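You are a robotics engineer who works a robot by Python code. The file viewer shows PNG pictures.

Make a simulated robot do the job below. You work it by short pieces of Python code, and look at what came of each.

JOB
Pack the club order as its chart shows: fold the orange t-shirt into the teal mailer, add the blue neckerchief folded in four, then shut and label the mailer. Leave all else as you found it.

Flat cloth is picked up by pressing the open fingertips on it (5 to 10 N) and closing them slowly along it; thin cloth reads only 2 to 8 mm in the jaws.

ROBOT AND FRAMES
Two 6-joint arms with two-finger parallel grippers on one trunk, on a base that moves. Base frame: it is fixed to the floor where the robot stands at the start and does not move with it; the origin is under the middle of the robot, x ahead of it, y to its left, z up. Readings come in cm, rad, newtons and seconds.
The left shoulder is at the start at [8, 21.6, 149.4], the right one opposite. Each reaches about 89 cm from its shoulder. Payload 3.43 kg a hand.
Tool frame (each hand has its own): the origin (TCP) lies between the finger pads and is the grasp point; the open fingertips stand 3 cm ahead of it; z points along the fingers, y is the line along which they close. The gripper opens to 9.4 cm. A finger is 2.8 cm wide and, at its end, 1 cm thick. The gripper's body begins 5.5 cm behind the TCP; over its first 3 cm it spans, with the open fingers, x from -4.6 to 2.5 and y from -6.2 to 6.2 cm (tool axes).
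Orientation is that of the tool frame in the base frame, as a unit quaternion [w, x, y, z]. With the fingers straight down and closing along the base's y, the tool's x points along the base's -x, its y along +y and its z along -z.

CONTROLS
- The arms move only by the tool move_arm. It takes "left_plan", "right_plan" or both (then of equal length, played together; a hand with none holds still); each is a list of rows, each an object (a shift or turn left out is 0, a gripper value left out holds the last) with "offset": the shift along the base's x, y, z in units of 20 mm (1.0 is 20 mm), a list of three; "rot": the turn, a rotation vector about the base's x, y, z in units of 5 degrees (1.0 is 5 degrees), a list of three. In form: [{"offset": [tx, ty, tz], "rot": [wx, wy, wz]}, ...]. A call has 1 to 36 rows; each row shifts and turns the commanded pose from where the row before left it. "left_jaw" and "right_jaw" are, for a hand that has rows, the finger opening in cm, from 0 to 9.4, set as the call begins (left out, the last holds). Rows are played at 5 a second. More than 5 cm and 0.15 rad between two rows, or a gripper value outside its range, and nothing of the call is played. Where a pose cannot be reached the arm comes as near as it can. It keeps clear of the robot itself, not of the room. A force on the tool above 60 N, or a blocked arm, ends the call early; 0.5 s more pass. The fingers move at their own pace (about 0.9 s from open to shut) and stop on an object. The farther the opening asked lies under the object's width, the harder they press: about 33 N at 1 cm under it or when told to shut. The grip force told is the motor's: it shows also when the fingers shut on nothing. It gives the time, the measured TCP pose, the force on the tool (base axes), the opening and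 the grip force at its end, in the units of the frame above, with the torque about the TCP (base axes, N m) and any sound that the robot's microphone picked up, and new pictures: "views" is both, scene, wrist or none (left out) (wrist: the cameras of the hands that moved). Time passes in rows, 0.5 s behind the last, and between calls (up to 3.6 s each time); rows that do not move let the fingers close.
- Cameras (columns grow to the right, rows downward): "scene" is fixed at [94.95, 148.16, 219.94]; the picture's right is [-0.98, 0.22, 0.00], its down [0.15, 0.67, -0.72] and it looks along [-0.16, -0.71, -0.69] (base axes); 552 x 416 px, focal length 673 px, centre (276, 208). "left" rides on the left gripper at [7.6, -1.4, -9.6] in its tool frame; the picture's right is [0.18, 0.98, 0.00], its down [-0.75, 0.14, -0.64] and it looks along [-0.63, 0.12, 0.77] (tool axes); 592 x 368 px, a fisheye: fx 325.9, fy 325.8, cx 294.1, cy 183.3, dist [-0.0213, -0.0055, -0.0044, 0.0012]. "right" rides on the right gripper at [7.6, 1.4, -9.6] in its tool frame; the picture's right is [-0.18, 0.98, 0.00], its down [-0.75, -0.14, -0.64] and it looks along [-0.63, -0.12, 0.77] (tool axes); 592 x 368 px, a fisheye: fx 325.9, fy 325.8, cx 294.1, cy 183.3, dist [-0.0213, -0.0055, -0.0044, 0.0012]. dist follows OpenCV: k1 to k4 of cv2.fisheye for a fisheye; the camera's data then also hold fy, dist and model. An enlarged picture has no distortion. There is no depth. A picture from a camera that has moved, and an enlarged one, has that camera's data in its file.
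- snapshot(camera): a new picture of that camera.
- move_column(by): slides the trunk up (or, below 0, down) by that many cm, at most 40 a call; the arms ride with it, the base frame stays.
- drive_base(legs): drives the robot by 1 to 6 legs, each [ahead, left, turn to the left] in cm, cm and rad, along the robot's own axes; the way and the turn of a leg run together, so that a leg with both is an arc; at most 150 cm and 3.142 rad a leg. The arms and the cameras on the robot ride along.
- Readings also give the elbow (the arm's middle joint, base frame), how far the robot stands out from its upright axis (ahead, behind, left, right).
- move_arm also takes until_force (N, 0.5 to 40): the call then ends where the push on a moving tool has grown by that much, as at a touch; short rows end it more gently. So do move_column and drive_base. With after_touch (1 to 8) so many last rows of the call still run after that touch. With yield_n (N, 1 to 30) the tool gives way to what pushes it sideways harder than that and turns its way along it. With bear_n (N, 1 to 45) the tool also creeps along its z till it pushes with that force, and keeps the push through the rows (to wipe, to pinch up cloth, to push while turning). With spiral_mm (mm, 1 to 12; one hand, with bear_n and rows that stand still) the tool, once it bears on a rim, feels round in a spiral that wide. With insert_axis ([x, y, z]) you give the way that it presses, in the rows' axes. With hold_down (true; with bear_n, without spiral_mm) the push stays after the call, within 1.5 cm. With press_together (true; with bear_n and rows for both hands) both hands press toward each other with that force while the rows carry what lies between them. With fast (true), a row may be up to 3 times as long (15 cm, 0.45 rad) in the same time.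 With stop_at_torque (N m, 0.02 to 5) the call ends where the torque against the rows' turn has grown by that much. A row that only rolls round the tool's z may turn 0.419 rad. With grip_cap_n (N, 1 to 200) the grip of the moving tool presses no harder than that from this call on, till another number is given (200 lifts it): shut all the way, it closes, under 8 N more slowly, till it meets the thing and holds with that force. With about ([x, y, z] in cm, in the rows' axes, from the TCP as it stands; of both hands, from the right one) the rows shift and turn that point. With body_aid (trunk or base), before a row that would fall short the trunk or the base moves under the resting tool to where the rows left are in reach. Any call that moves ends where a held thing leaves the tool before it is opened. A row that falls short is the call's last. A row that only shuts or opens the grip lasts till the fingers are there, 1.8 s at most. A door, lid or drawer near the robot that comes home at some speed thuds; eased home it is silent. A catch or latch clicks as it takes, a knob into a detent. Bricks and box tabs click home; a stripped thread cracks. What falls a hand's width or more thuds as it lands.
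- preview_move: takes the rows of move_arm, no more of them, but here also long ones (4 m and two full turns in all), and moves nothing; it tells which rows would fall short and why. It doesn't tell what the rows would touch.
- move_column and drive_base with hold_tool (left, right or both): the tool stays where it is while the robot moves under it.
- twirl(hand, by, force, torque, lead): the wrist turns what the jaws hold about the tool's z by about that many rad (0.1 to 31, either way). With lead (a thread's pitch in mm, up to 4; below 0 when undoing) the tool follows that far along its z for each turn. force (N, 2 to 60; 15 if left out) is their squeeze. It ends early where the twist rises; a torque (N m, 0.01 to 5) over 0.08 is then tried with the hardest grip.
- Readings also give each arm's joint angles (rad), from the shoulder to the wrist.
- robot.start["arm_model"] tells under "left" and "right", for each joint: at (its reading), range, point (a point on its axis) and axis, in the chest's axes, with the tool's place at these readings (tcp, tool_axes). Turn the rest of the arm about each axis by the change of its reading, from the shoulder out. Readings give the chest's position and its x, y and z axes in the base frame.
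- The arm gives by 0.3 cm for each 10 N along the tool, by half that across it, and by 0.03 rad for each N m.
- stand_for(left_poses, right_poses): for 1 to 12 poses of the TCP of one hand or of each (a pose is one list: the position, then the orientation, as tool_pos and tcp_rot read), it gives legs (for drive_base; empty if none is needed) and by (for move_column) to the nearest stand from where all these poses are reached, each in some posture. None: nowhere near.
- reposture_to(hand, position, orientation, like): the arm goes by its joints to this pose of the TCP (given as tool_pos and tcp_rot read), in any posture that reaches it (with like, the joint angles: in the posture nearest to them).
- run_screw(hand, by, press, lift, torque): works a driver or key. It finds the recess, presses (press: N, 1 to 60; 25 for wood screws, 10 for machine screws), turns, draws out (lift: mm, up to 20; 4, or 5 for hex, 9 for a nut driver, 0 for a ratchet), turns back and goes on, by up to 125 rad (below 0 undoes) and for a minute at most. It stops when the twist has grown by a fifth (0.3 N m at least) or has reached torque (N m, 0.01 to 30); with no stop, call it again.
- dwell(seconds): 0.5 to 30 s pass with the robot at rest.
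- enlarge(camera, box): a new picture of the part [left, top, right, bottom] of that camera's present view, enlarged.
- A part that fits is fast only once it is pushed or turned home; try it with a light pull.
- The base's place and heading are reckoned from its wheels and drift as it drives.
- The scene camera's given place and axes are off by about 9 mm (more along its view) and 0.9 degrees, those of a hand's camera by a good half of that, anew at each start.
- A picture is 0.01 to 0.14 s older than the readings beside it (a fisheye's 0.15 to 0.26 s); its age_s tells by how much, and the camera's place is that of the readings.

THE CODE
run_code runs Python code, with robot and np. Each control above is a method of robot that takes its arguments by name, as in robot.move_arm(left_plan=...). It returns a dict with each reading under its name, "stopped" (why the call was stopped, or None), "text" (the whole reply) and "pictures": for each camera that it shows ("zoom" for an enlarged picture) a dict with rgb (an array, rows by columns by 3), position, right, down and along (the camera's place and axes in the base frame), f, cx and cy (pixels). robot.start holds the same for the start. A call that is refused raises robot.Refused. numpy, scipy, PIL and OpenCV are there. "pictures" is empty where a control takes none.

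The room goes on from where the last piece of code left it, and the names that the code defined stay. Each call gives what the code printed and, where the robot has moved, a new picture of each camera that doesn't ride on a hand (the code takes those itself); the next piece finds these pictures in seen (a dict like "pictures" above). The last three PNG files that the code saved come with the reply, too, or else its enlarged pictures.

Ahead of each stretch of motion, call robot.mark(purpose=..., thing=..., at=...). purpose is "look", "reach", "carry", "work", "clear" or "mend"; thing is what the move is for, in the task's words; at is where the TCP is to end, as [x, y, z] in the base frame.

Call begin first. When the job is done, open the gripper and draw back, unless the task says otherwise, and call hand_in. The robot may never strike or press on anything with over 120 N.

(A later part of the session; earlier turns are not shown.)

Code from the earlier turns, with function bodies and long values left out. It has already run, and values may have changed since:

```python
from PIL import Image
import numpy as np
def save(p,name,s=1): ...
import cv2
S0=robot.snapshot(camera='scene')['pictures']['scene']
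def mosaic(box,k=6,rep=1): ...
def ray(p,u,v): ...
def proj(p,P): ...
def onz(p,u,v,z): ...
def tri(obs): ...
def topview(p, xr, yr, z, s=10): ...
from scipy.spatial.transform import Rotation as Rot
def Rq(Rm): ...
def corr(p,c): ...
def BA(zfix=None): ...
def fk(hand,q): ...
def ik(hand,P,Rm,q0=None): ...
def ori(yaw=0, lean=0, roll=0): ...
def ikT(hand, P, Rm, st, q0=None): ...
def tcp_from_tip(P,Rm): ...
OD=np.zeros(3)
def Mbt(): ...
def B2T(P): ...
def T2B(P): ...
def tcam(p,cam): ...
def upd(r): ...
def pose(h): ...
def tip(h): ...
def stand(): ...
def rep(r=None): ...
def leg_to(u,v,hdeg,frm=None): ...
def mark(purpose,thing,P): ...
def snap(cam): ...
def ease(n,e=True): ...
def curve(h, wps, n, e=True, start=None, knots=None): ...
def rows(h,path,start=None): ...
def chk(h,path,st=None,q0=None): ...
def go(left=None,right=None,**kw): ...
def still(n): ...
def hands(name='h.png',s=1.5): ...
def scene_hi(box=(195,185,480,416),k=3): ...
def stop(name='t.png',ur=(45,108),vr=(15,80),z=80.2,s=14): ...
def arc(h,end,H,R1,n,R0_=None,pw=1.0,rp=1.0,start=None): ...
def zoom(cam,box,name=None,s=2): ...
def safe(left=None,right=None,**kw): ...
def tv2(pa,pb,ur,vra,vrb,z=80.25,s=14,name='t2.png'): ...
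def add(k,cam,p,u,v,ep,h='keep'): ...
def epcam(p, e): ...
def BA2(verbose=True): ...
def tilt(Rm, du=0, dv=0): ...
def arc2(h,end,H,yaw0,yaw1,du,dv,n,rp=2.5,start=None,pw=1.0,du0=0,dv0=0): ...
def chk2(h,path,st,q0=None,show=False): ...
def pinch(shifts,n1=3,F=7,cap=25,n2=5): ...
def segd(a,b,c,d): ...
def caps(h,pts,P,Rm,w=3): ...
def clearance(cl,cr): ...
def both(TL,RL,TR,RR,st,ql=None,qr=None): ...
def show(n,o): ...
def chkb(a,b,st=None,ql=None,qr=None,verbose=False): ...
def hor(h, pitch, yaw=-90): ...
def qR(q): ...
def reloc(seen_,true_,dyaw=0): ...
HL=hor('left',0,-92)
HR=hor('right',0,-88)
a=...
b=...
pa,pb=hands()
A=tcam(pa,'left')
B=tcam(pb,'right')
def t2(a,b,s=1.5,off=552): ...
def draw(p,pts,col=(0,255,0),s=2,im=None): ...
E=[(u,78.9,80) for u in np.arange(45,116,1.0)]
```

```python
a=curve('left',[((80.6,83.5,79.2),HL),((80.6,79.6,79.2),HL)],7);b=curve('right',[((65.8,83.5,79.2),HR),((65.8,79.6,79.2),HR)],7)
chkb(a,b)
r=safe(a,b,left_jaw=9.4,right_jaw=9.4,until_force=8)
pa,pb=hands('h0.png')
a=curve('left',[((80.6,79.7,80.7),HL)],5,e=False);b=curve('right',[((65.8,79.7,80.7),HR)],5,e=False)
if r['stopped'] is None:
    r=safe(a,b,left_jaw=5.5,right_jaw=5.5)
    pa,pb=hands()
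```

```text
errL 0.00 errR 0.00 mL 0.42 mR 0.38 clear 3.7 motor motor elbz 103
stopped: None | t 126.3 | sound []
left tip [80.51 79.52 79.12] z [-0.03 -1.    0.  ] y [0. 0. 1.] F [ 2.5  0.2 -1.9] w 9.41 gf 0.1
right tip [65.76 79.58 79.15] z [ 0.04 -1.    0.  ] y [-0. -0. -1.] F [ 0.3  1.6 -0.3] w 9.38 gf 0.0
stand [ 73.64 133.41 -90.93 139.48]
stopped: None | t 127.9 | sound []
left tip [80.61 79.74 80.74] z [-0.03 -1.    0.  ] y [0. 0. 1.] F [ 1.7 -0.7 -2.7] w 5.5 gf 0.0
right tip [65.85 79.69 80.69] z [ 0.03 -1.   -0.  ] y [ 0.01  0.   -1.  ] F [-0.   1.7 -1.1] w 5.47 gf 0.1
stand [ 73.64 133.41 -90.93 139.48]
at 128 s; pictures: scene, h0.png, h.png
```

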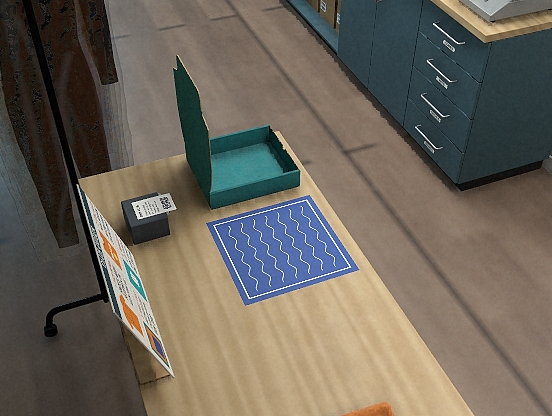

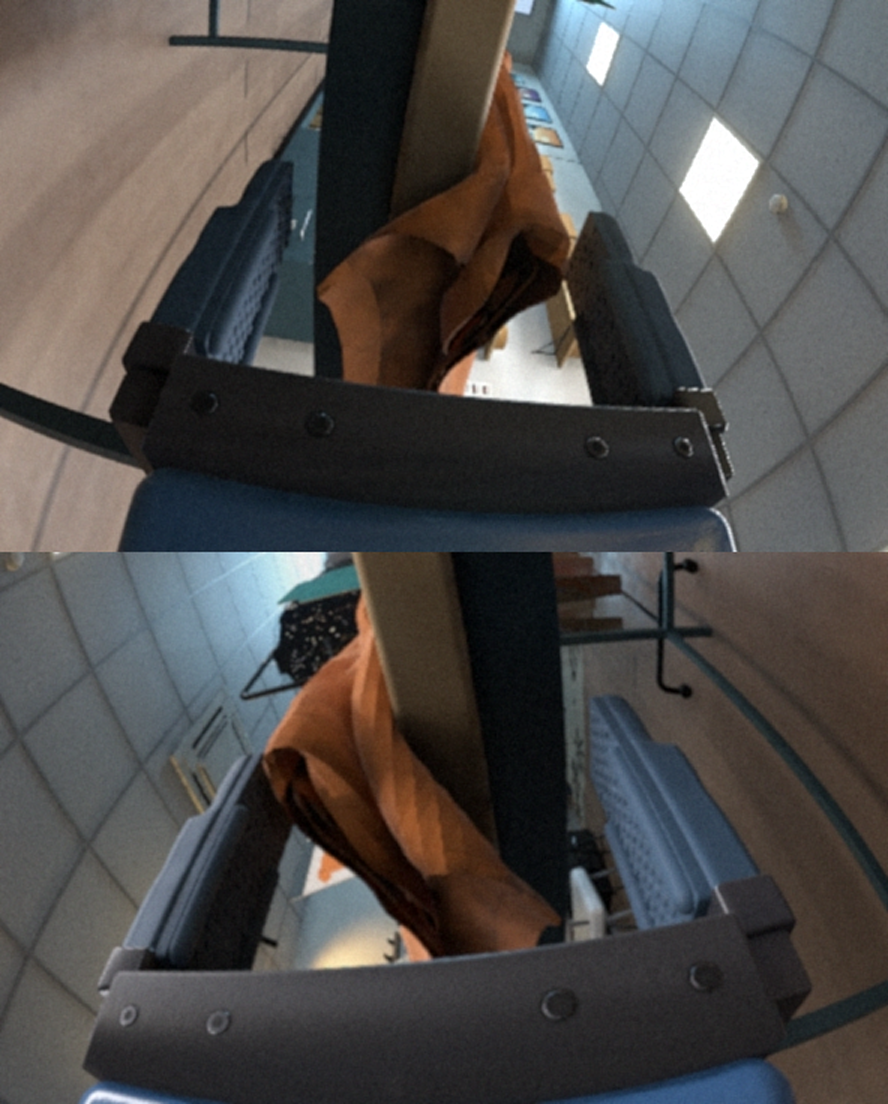

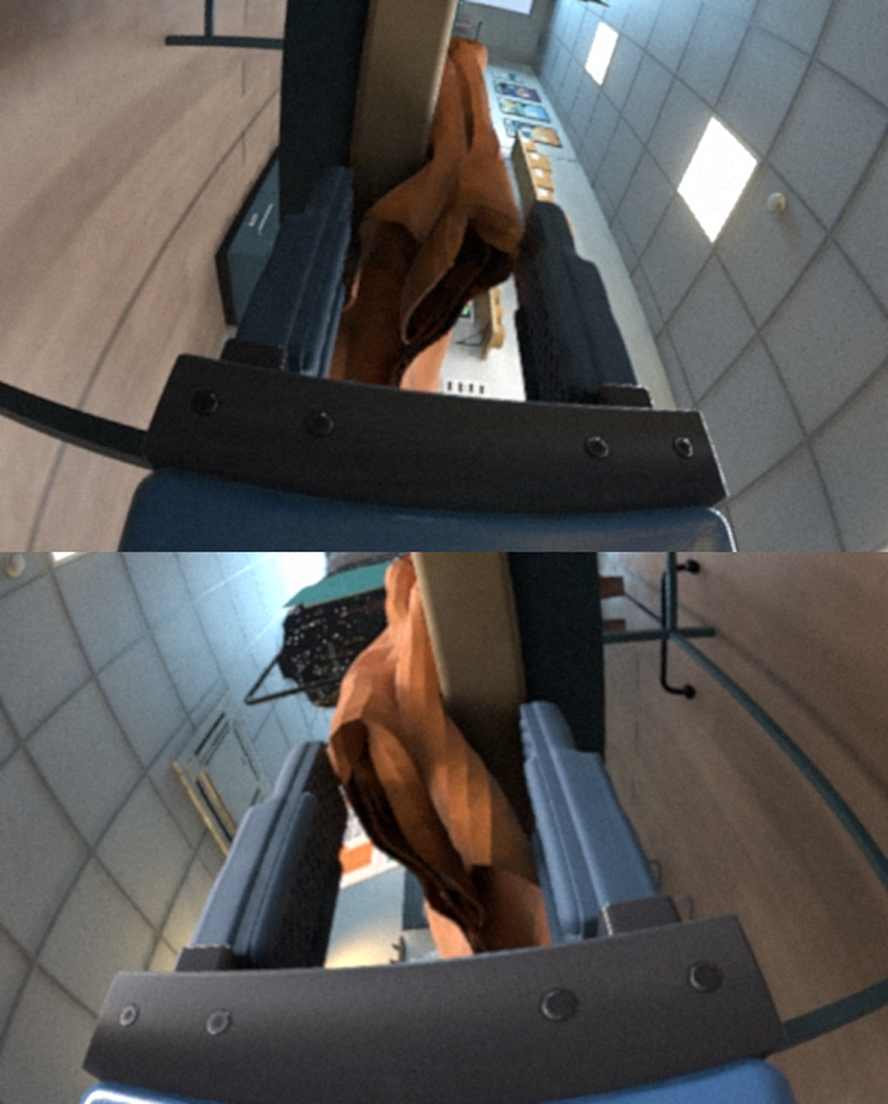

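```python
a=curve('left',[((80.3,79.6,81.2),HL)],5,e=False);b=curve('right',[((66.3,79.6,81.2),HR)],5,e=False)
a+=[a[-1]]*2;b+=[b[-1]]*2
r=safe(a,b,left_jaw=0,right_jaw=0,grip_cap_n=30)
pa,pb=hands()
```

```text
stopped: None | t 130.4 | sound []
left tip [80.25 79.56 81.15] z [-0.03 -1.    0.  ] y [0. 0. 1.] F [ 2.4 -0.5 -1.3] w 0.72 gf 20.5
right tip [66.28 79.6  81.2 ] z [ 0.04 -1.   -0.  ] y [-0.  0. -1.] F [-1.8  2.2 -1. ] w 0.83 gf 14.2
stand [ 73.64 133.41 -90.93 139.48]
at 131 s; pictures: scene, h.png
```

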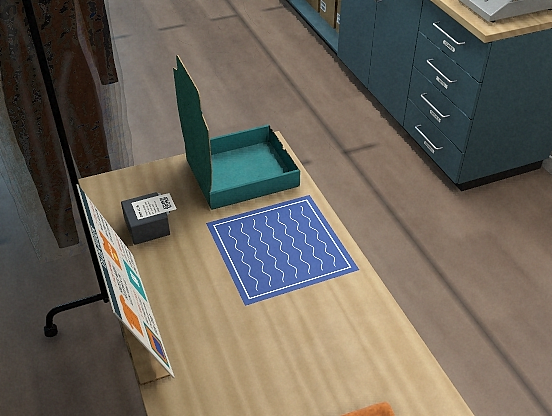

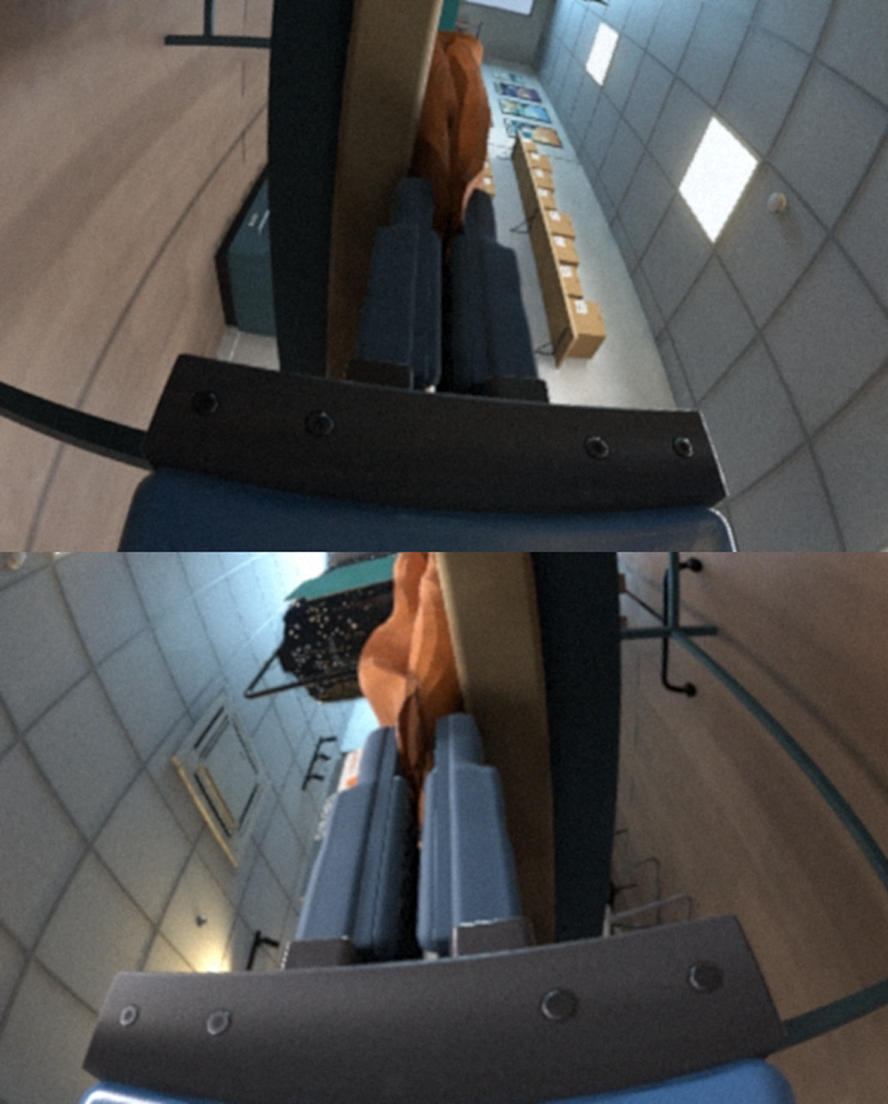

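```python
def HH(p): return hor('left',p,-92),hor('right',p,-88)
W=[((78.5,85),12),((76.5,92),32),((79,98),42),((87,99.5),42)]
a=curve('left',[((80.3,v,z),HH(p)[0]) for (v,z),p in W],18);b=curve('right',[((66.2,v,z),HH(p)[1]) for (v,z),p in W],18)
chkb(a,b);chk('left',a)
mark('carry','orange t-shirt',(70,-30.5,85))
r=safe(a,b,left_jaw=0,right_jaw=0,grip_cap_n=200)
r=upd(robot.move_column(by=10.5));rep(r)
pa,pb=hands()
```

```text
errL 0.00 errR 0.00 mL 0.27 mR 0.28 clear 4.3 motor motor elbz 103
left n 18 maxerr 0.00 minmargin 0.27 min elbow z 103 maxstep 2.3 cm 0.079 rad
stopped: None | t 134.6 | sound []
left tip [80.28 87.12 99.56] z [-0.03 -0.74 -0.67] y [-0.02 -0.67  0.74] F [ 0.1 -1.2 -0.3] w 0.7 gf 19.7
right tip [66.21 87.02 99.51] z [ 0.03 -0.74 -0.67] y [-0.03  0.67 -0.74] F [-0.1  0.7 -0.4] w 0.83 gf 13.4
stand [ 73.64 133.42 -90.93 139.48]
stopped: None | t 136.4 | sound []
left tip [ 80.33  87.05 110.  ] z [-0.03 -0.74 -0.67] y [-0.02 -0.67  0.74] F [ 0.5  0.5 -0.8] w 0.7 gf 19.1
right tip [ 66.21  86.94 109.95] z [ 0.03 -0.74 -0.67] y [-0.03  0.67 -0.74] F [-0.4  0.8  0.4] w 0.83 gf 12.7
stand [ 73.64 133.42 -90.93 149.97]
at 137 s; pictures: scene, h.png
```

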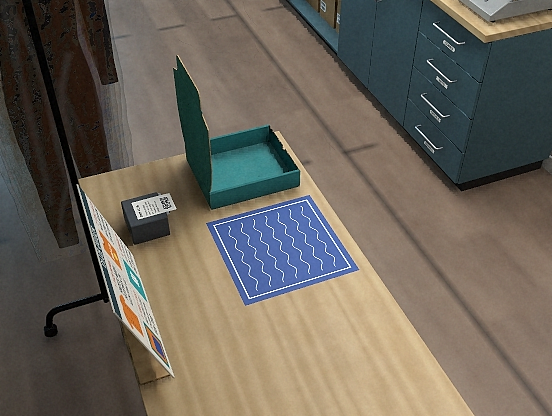

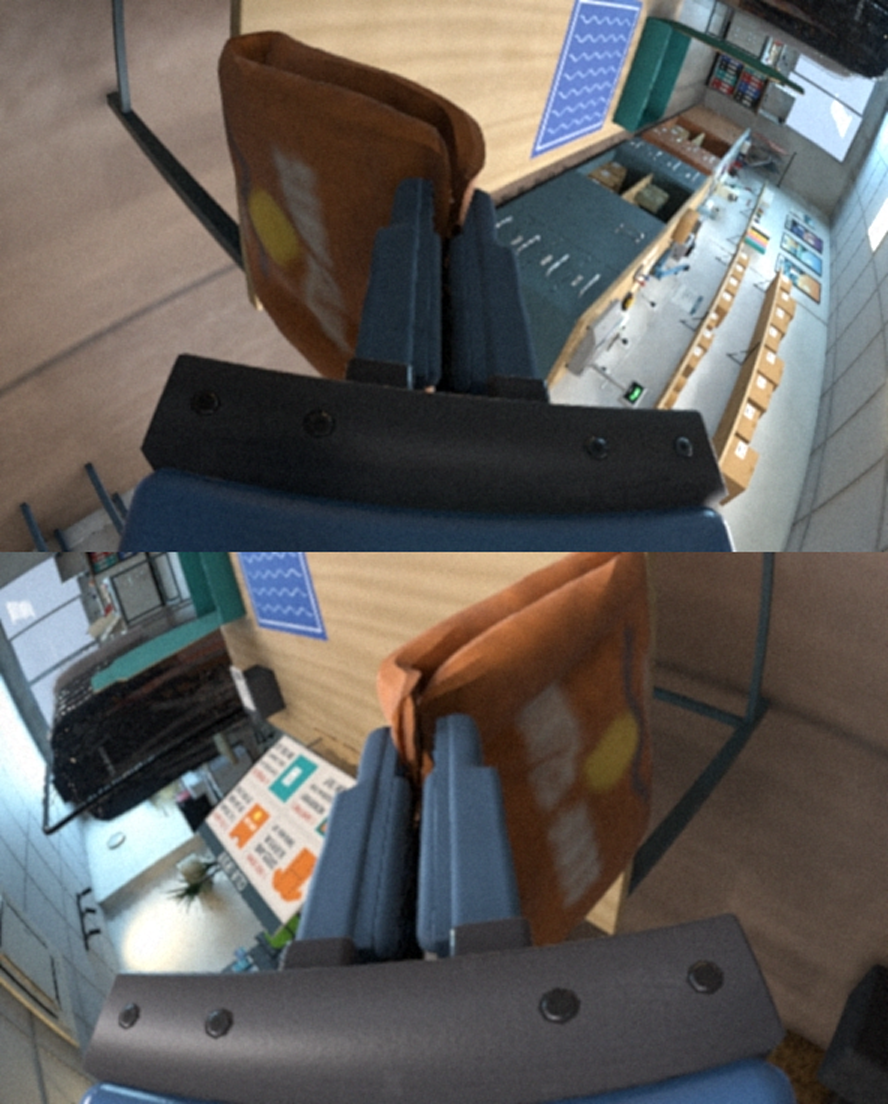

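```python
St=tcam(S0,'scene')
for px in [(461,189),(552,160),(345,62)]:print('cabinet foot',onz(St,*px,0).round(0))
def arcpts(frm,lg,n=8):
    out=[]
    for t in np.linspace(0,1,n):
        th=lg[2]*t;V=np.array([[np.sin(th),-(1-np.cos(th))],[1-np.cos(th),np.sin(th)]])/lg[2]
        d=Rot.from_euler('z',frm[2],degrees=True).as_matrix()[:2,:2]@V@np.array(lg[:2]);out.append((round(frm[0]+d[0]),round(frm[1]+d[1]),round(frm[2]+np.degrees(th))))
    return out
l1=leg_to(17,98,-15);l2=leg_to(14,-30.5,0,frm=(17,98,-15));print(l1,l2);print(arcpts(stand(),l1),arcpts((17,98,-15),l2))
```

```text
cabinet foot [-62. -70.   0.]
cabinet foot [-119.  -72.    0.]
cabinet foot [ -63. -201.    0.]
[-6.293611510248789, -71.68221088744782, 1.3252137053362658] [13.837765001218887, -128.15792172724102, 0.2617993877991494]
[(74, 133, -91), (63, 134, -80), (53, 132, -69), (44, 128, -58), (35, 123, -48), (27, 116, -37), (21, 107, -26), (17, 98, -15)] [(17, 98, -15), (15, 80, -13), (13, 61, -11), (12, 43, -9), (11, 25, -6), (11, 6, -4), (12, -12, -2), (14, -30, 0)]
at 137 s; pictures: none, as the robot has not moved
```

```python
r=upd(robot.drive_base(legs=[l1,l2]));rep(r)
pa,pb=hands();Image.fromarray(mosaic([165,10,335,230],5,1)).save('bx.png')
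tv2(pa,pb,(40,100),(-50,25),(-55,-5),80,10)
```

```text
stopped: None | t 148.9 | sound []
left tip [ 64.39 -20.39 110.03] z [ 0.74 -0.01 -0.67] y [ 0.67 -0.    0.74] F [-0.1  0.  -0.5] w 0.69 gf 18.4
right tip [ 64.95 -34.51 110.01] z [ 0.74  0.05 -0.67] y [-0.67 -0.05 -0.74] F [-1.6  0.3  0.3] w 0.82 gf 12.9
stand [ 18.33 -28.51   0.8  149.97]
at 150 s; pictures: scene, h.png, bx.png, t2.png
```

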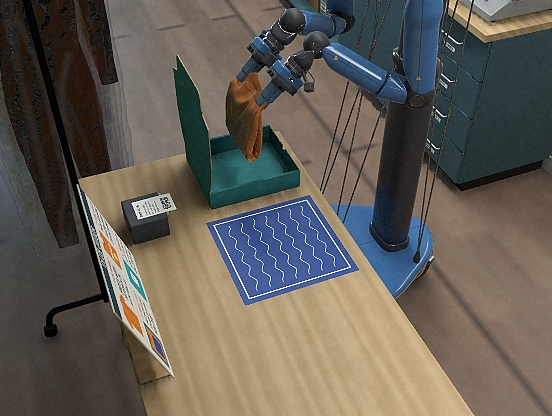

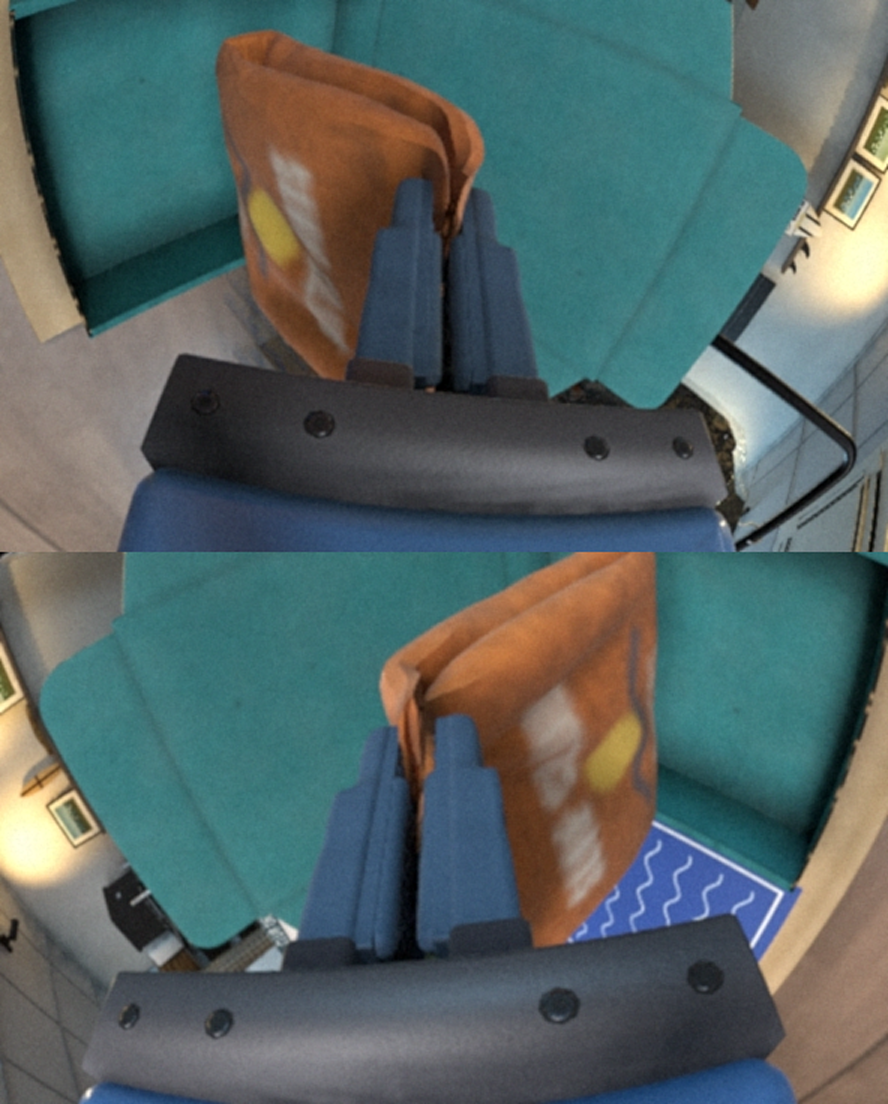

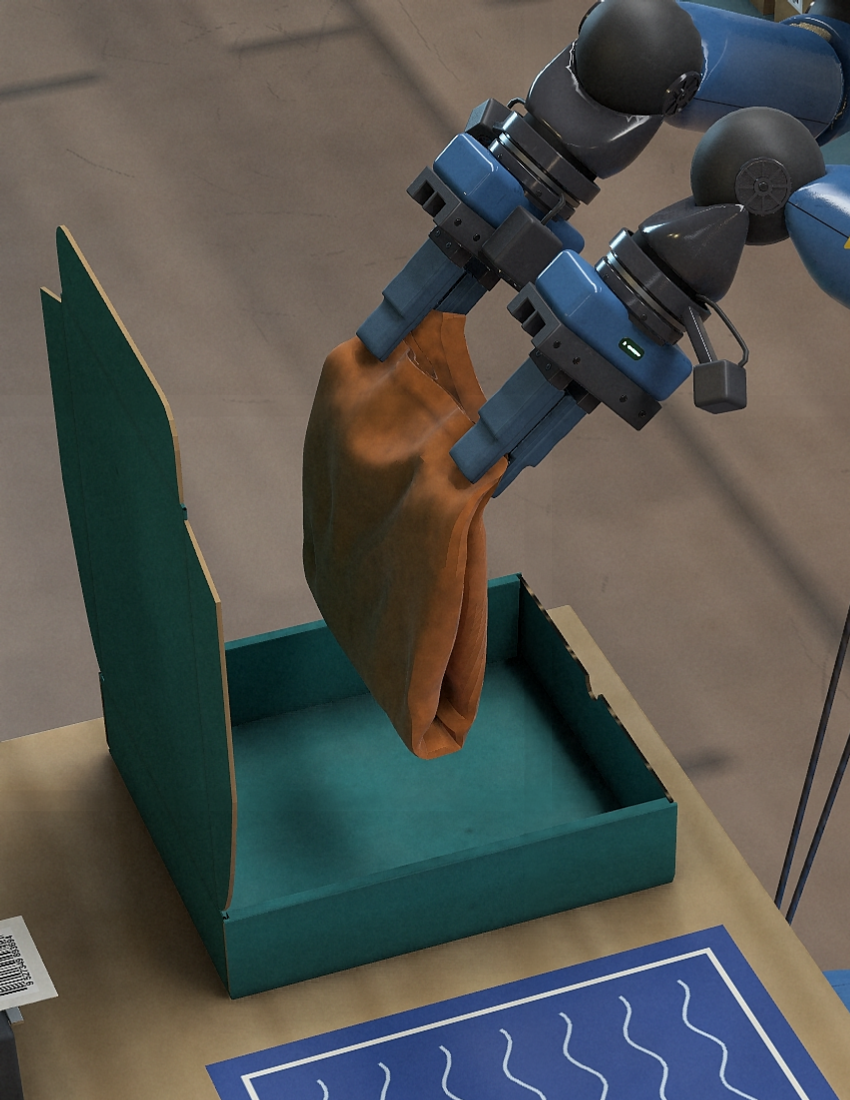

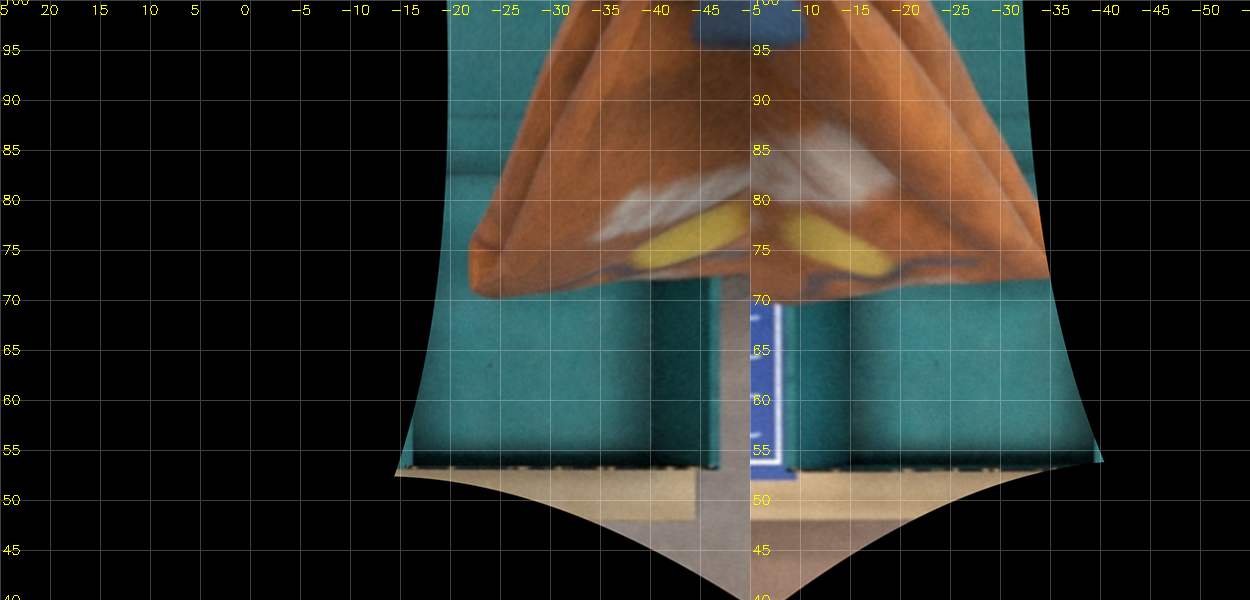

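```python
reloc((48.0,-44.7),(45.0,-47.7),0);rep()
A=tcam(pa,'left');B=tcam(pb,'right')
print('lid TL',t2((739,106),(260,918)),'lid TR',t2((590,378),(115,622)))
def sb(a,b): return 165+a/6,45+b/6
print('TL w scene',tri([(A,739/1.5,106/1.5),(B,260/1.5,(918-552)/1.5),(St,*sb(222,402))]))
print('TR w scene',tri([(A,590/1.5,378/1.5),(B,115/1.5,70/1.5),(St,*sb(76,150))]))
print('FR top',onz(A,90/1.5,335/1.5,86.5),'FL top',onz(B,790/1.5,(888-552)/1.5,86.5))
print('fold left corner',tri([(A,222/1.5,42/1.5),(St,165+455/5,10+757/5)]))
# lid outline on its plane
def onplane(p,u,v,P0,n):
    d=ray(p,u,v);return p['position']+d*((np.array(P0)-p['position'])@n)/(d@n)
ims=[]
for p in (A,B):
    zs=np.arange(126,80,-0.08);vs=np.arange(-8,-53,-0.08);Z,V=np.meshgrid(zs,vs,indexing='ij')
    U=79.4+(Z-86.7)*0.0
    uv=proj(p,np.stack([U,V,Z],-1)).astype(np.float32);im=cv2.remap(p['rgb'],uv[...,0]-.5,uv[...,1]-.5,cv2.INTER_CUBIC)
    for z in range(80,126,5):cv2.putText(im,str(z),(0,int((126-z)/.08)+4),0,0.4,(255,255,0));cv2.line(im,(25,int((126-z)/.08)),(35,int((126-z)/.08)),(255,255,0))
    for v in range(-50,-8,5):cv2.putText(im,str(v),(int((-8-v)/.08)-12,12),0,0.4,(255,255,0));cv2.line(im,(int((-8-v)/.08),14),(int((-8-v)/.08),24),(255,255,0))
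    ims.append(im)
Image.fromarray(np.hstack(ims)).save('t.png')
tv2(pa,pb,(45,85),(-50,-10),(-50,-10),86.6,14)
```

```text
left tip [ 61.39 -23.39 110.03] z [ 0.74 -0.01 -0.67] y [ 0.67 -0.    0.74] F [-0.1  0.  -0.5] w 0.69 gf 18.4
right tip [ 61.95 -37.51 110.01] z [ 0.74  0.05 -0.67] y [-0.67 -0.05 -0.74] F [-1.6  0.3  0.3] w 0.82 gf 12.9
stand [ 15.33 -31.51   0.8  149.97]
lid TL (array([ 79.66, -18.78, 115.36]), array([0.2, 0.2])) lid TR (array([ 79.28, -42.5 , 115.09]), array([0.09, 0.09]))
TL w scene (array([ 79.54, -18.73, 115.3 ]), array([0.13, 0.29, 0.19]))
TR w scene (array([ 79.46, -42.5 , 115.02]), array([0.12, 0.15, 0.17]))
FR top [ 50.25727789 -43.43278732  86.5       ] FL top [ 50.67454161 -17.89275077  86.5       ]
fold left corner (array([ 62.98, -22.28,  90.39]), array([0.01, 0.01]))
at 150 s; pictures: t.png, t2.png
```

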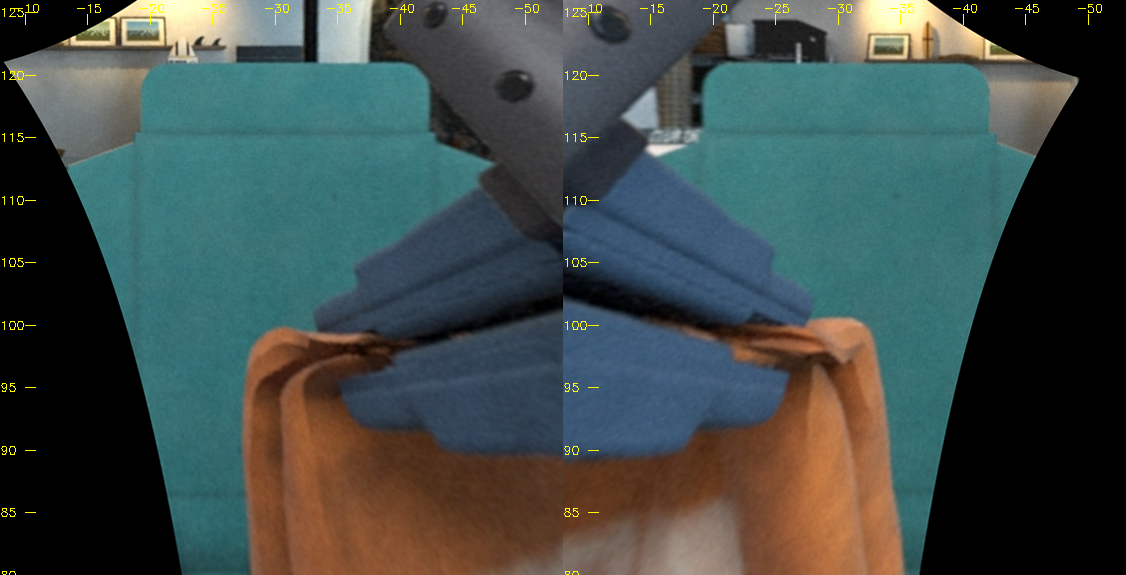

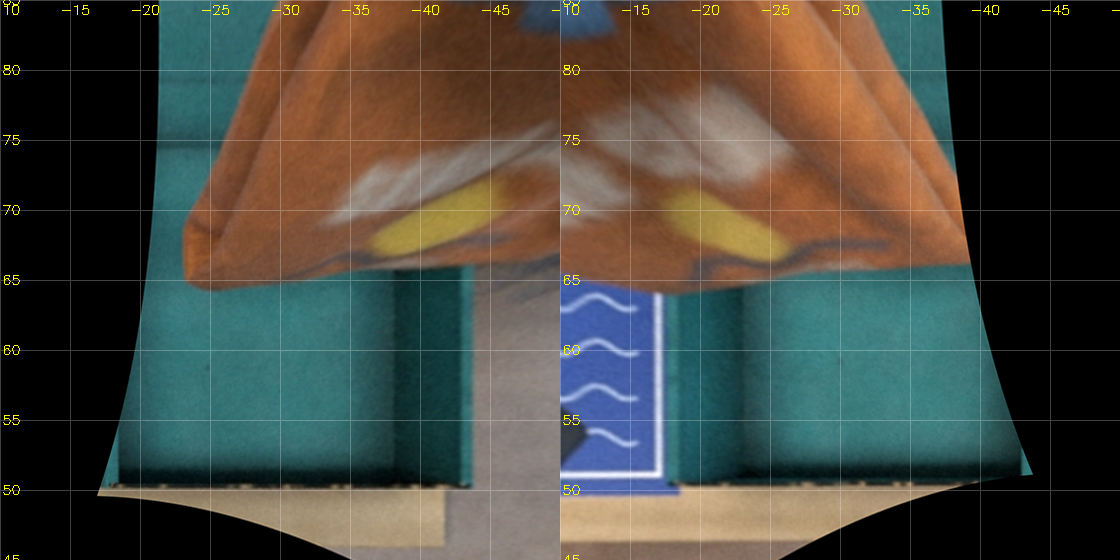

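```python
def HB(p): return hor('left',p,-2),hor('right',p,2)
vL,vR=-23.0,-37.1
W=[((55.5,107),52),((52.6,101.3),60)]
a=curve('left',[((u+0.25,vL,z),HB(p)[0]) for (u,z),p in W],10);b=curve('right',[((u-0.25,vR,z),HB(p)[1]) for (u,z),p in W],10)
o=chkb(a,b)
W2=[((56.5,97),68),((62,92),78),((66.5,87),86),((69.2,83),90)]
a2=curve('left',[((u+0.2,vL,z),HB(p)[0]) for (u,z),p in W2],14,start=a[-1]);b2=curve('right',[((u-0.2,vR,z),HB(p)[1]) for (u,z),p in W2],14,start=b[-1])
chkb(a2,b2,ql=o['ql'],qr=o['qr'])
r=safe(a,b)
pa,pb=hands();Image.fromarray(mosaic([195,50,335,220],6,1)).save('bx.png')
```

```text
errL 0.00 errR 0.00 mL 0.21 mR 0.22 clear 4.1 motor motor elbz 114
errL 0.00 errR 0.00 mL 0.34 mR 0.35 clear 3.7 motor motor elbz 114
stopped: None | t 152.3 | sound []
left tip [ 52.84 -22.97 101.28] z [ 0.5  -0.02 -0.86] y [ 0.86 -0.03  0.5 ] F [-0.2  0.8  0.5] w 0.67 gf 18.5
right tip [ 52.32 -37.03 101.34] z [ 0.5   0.01 -0.87] y [-0.87 -0.03 -0.5 ] F [-1.1  0.4  0.7] w 0.82 gf 12.6
stand [ 15.33 -31.49   0.8  149.97]
at 153 s; pictures: scene, h.png, bx.png
```

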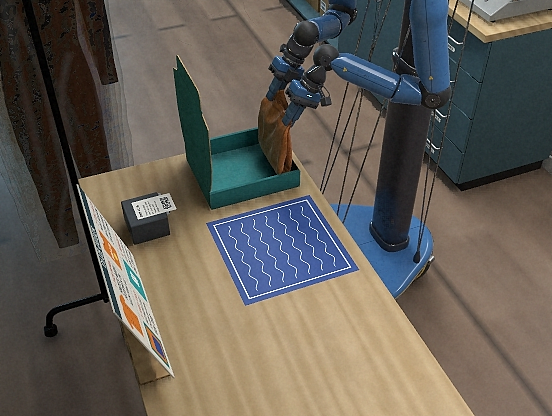

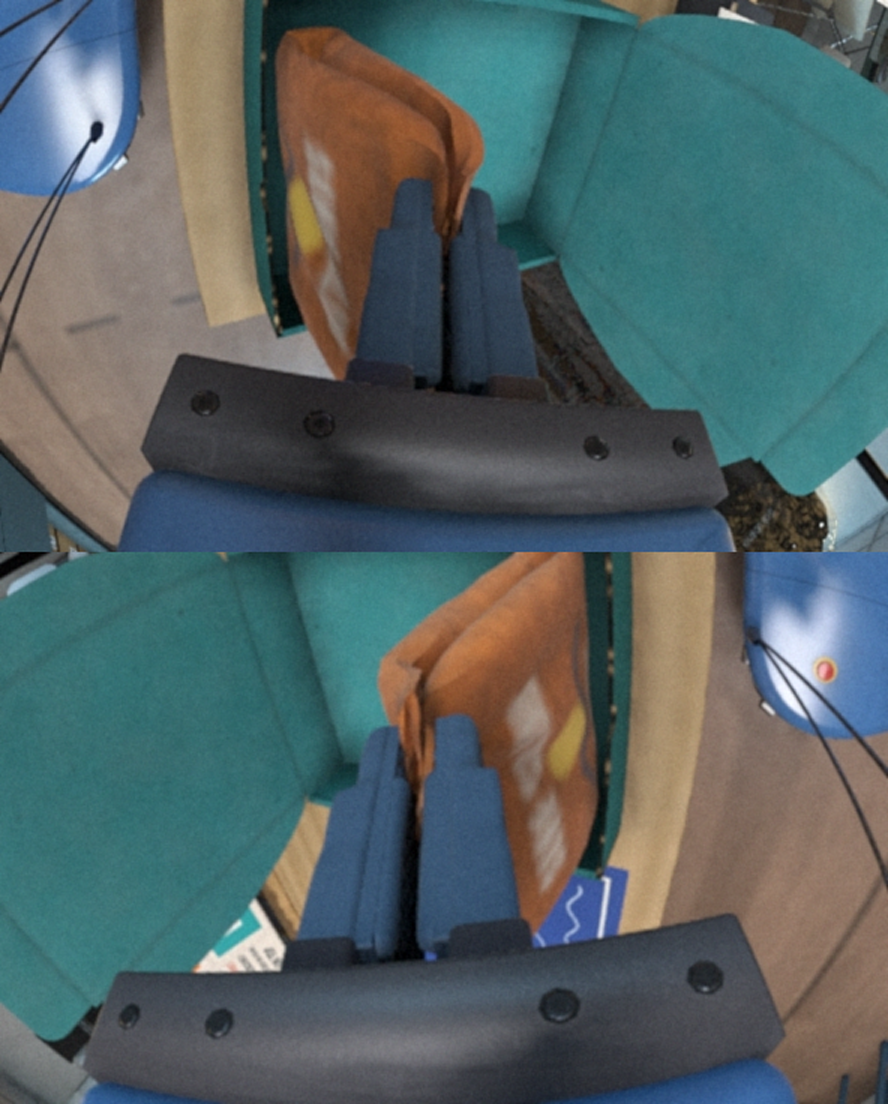

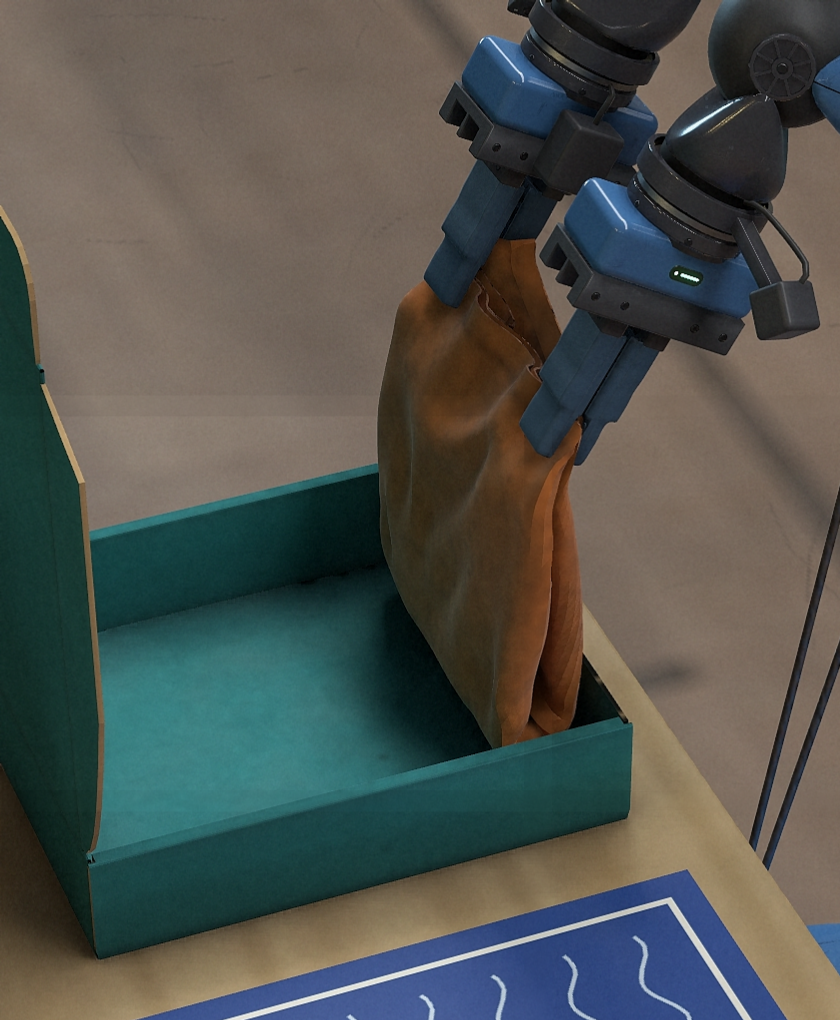

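```python
W2=[((53.3,99.2),62),((57,96.8),69),((62,92.3),78),((66.3,87.3),86),((68.8,83.2),90)]
a=curve('left',[((u+0.2,vL,z),HB(p)[0]) for (u,z),p in W2],16);b=curve('right',[((u-0.2,vR,z),HB(p)[1]) for (u,z),p in W2],16)
r=safe(a,b)
pa,pb=hands();Image.fromarray(mosaic([195,80,335,220],6,1)).save('bx.png');tv2(pa,pb,(45,85),(-50,-10),(-50,-10),82,14)
```

```text
stopped: None | t 156.6 | sound []
left tip [ 69.   -23.    83.28] z [ 0.    0.01 -1.  ] y [ 1.   -0.04  0.  ] F [-0.2  0.5  1.5] w 0.67 gf 18.8
right tip [ 68.61 -37.17  83.23] z [ 0.  0. -1.] y [-1.   -0.04 -0.  ] F [-1.7  1.6  1.5] w 0.82 gf 13.0
stand [ 15.33 -31.49   0.8  149.97]
at 157 s; pictures: scene, h.png, bx.png, t2.png
```

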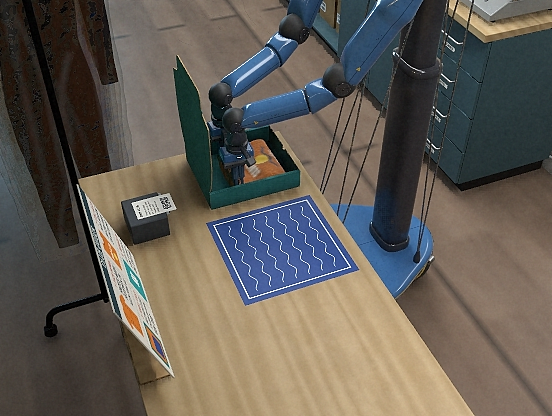

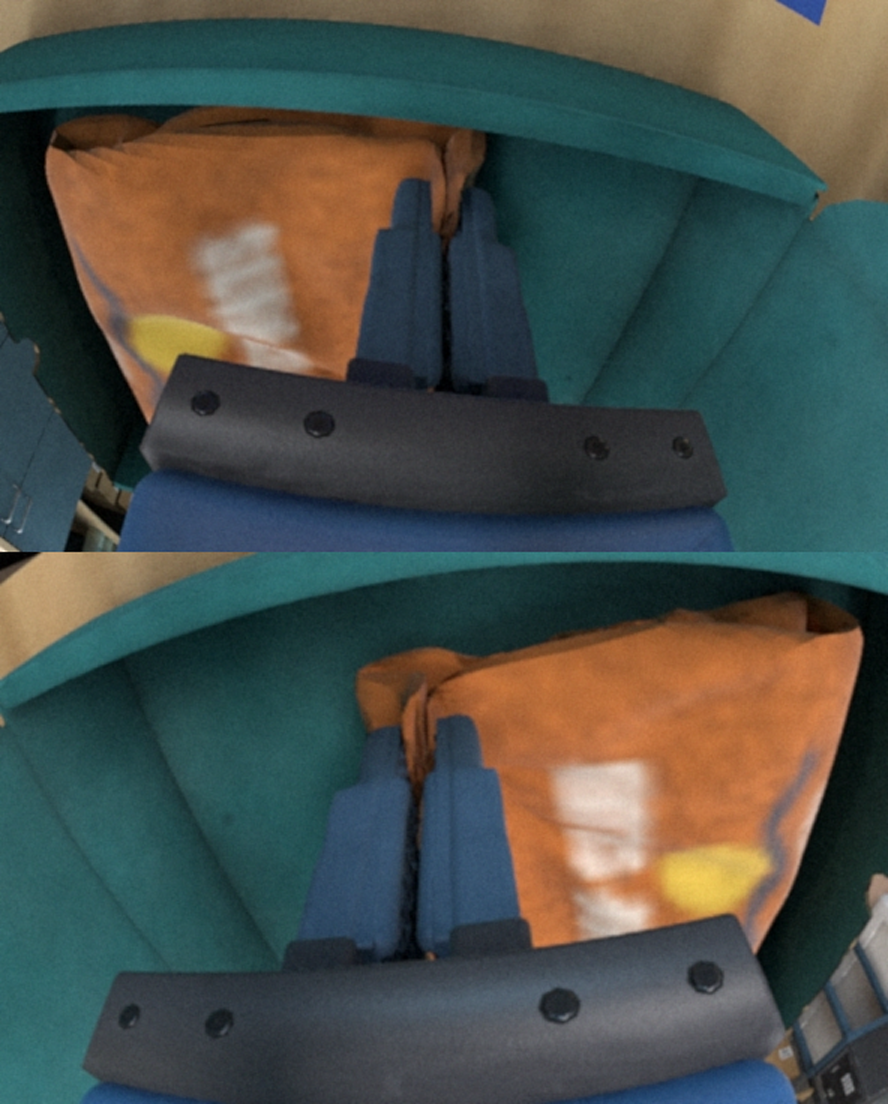

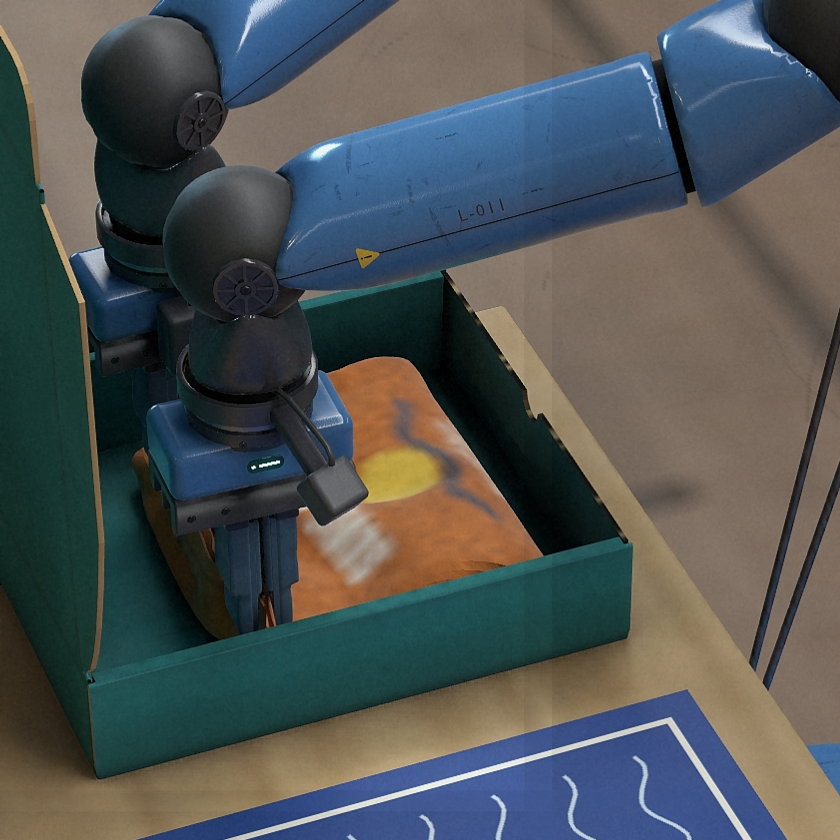

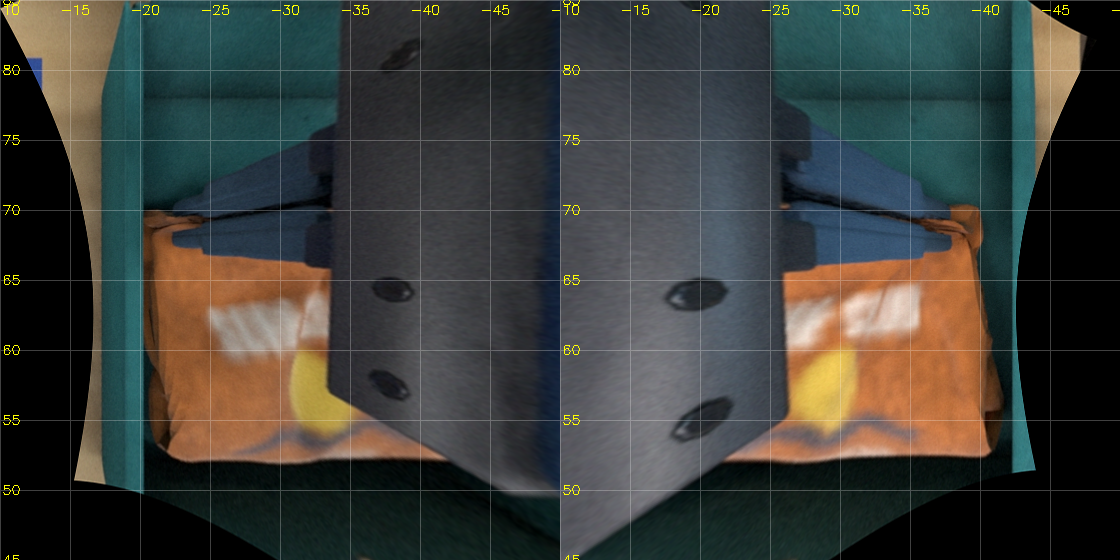

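```python
W2=[((69.3,83.2),90),((71.2,83.5),87),((73,85),80)]
a=curve('left',[((u,vL,z),HB(p)[0]) for (u,z),p in W2],9,knots=[0.25,0.6,1],e=False);b=curve('right',[((u-0.3,vR,z),HB(p)[1]) for (u,z),p in W2],9,knots=[0.25,0.6,1],e=False)
mark('clear','orange t-shirt',(73,-30,88))
r=safe(a,b,left_jaw=4.5,right_jaw=4.5)
pa,pb=hands();Image.fromarray(mosaic([195,80,335,220],6,1)).save('bx.png')
```

```text
stopped: None | t 158.9 | sound []
left tip [ 72.95 -23.02  84.93] z [ 0.17 -0.01 -0.99] y [ 0.98 -0.04  0.17] F [-0.9 -0.3 -1.4] w 4.48 gf 0.1
right tip [ 72.69 -37.08  85.02] z [ 0.17  0.01 -0.99] y [-0.98 -0.03 -0.17] F [-1.8  0.7  0.6] w 4.5 gf 0.1
stand [ 15.33 -31.49   0.8  149.97]
at 160 s; pictures: scene, h.png, bx.png
```

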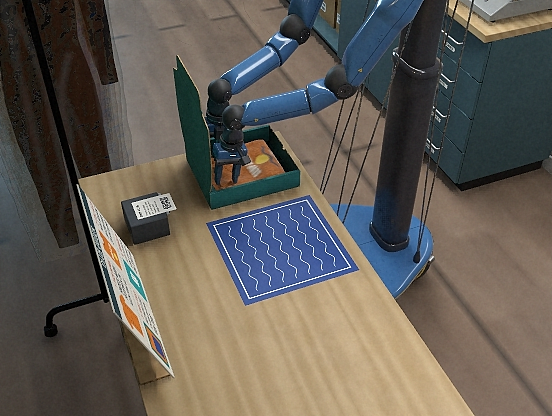

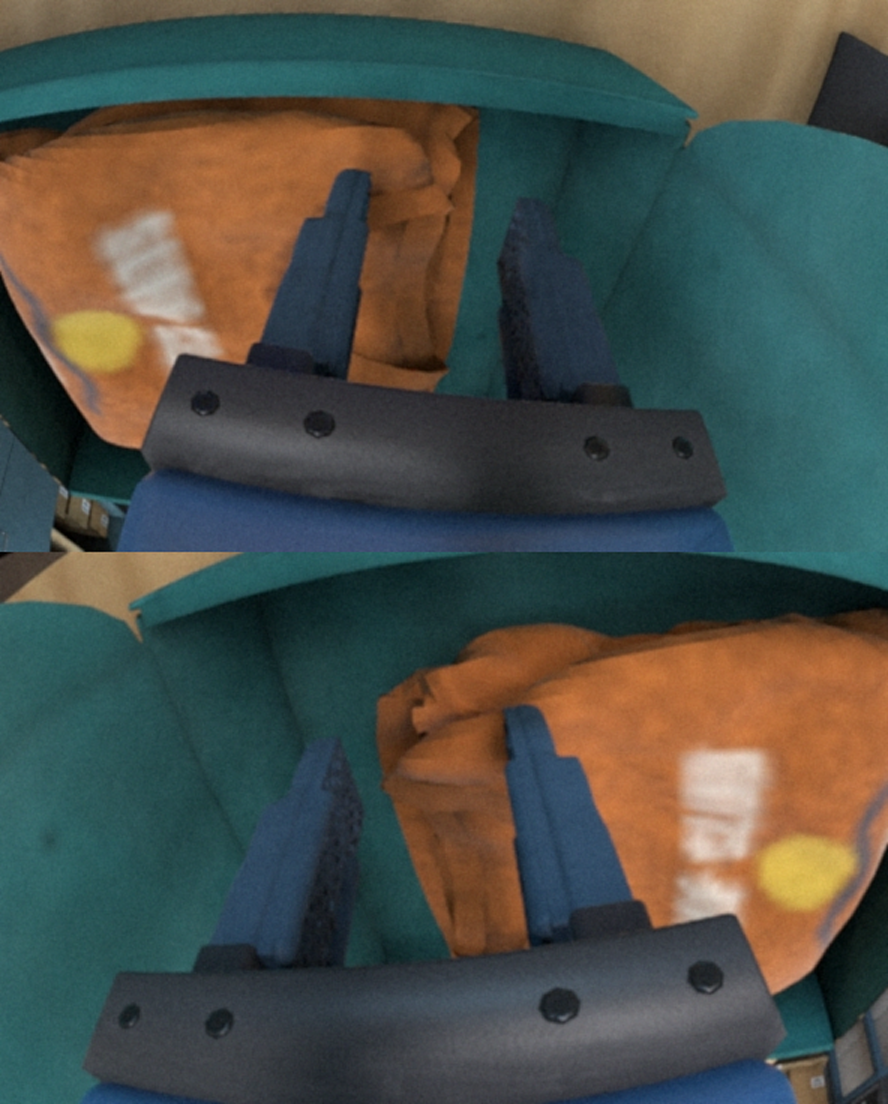

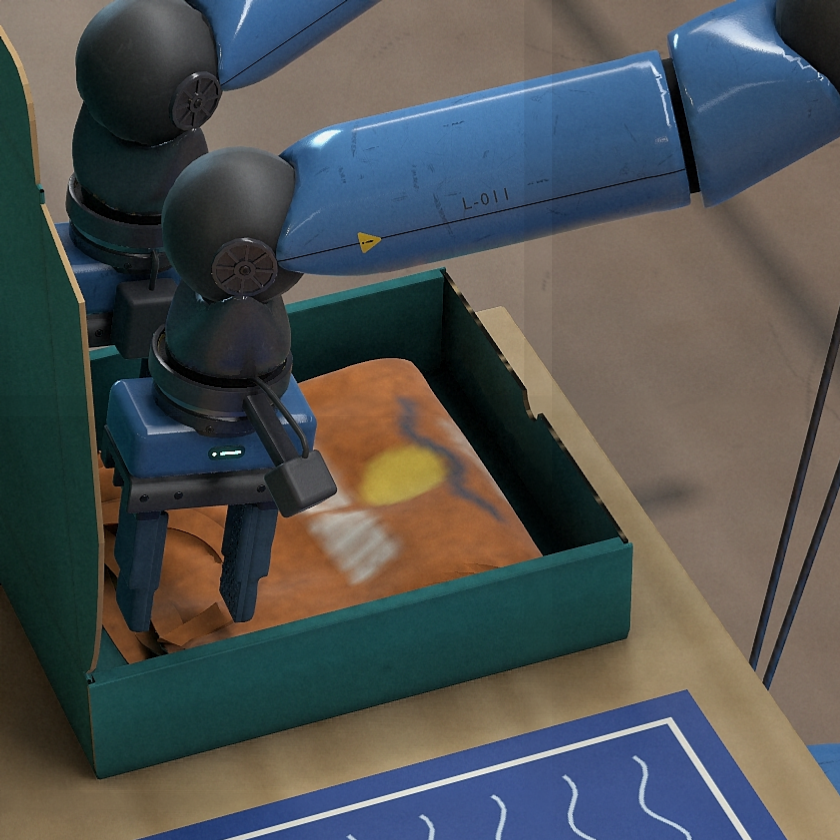

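```python
a=curve('left',[((72,-22.5,89),HB(78)[0]),((68,-21,94),HB(80)[0])],6);b=curve('right',[((71.7,-37.5,89),HB(78)[1]),((67.7,-39,94),HB(80)[1])],6)
chkb(a,b)
r=safe(a,b)
pa,pb=hands();Image.fromarray(mosaic([195,100,325,220],6,1)).save('bx.png');tv2(pa,pb,(47,83),(-47,-14),(-47,-14),82,18)
```

```text
errL 0.00 errR 0.00 mL 0.43 mR 0.42 clear 4.0 motor motor elbz 115
stopped: None | t 161.2 | sound []
left tip [ 68.02 -20.96  94.02] z [ 0.18 -0.01 -0.98] y [ 0.98 -0.03  0.18] F [ 0.  -0.5 -1.2] w 4.48 gf 0.0
right tip [ 67.68 -38.98  93.94] z [ 0.18  0.   -0.98] y [-0.98 -0.03 -0.18] F [1.  0.9 0.8] w 4.5 gf 0.1
stand [ 15.32 -31.48   0.8  149.97]
at 161 s; pictures: scene, h.png, bx.png, t2.png
```

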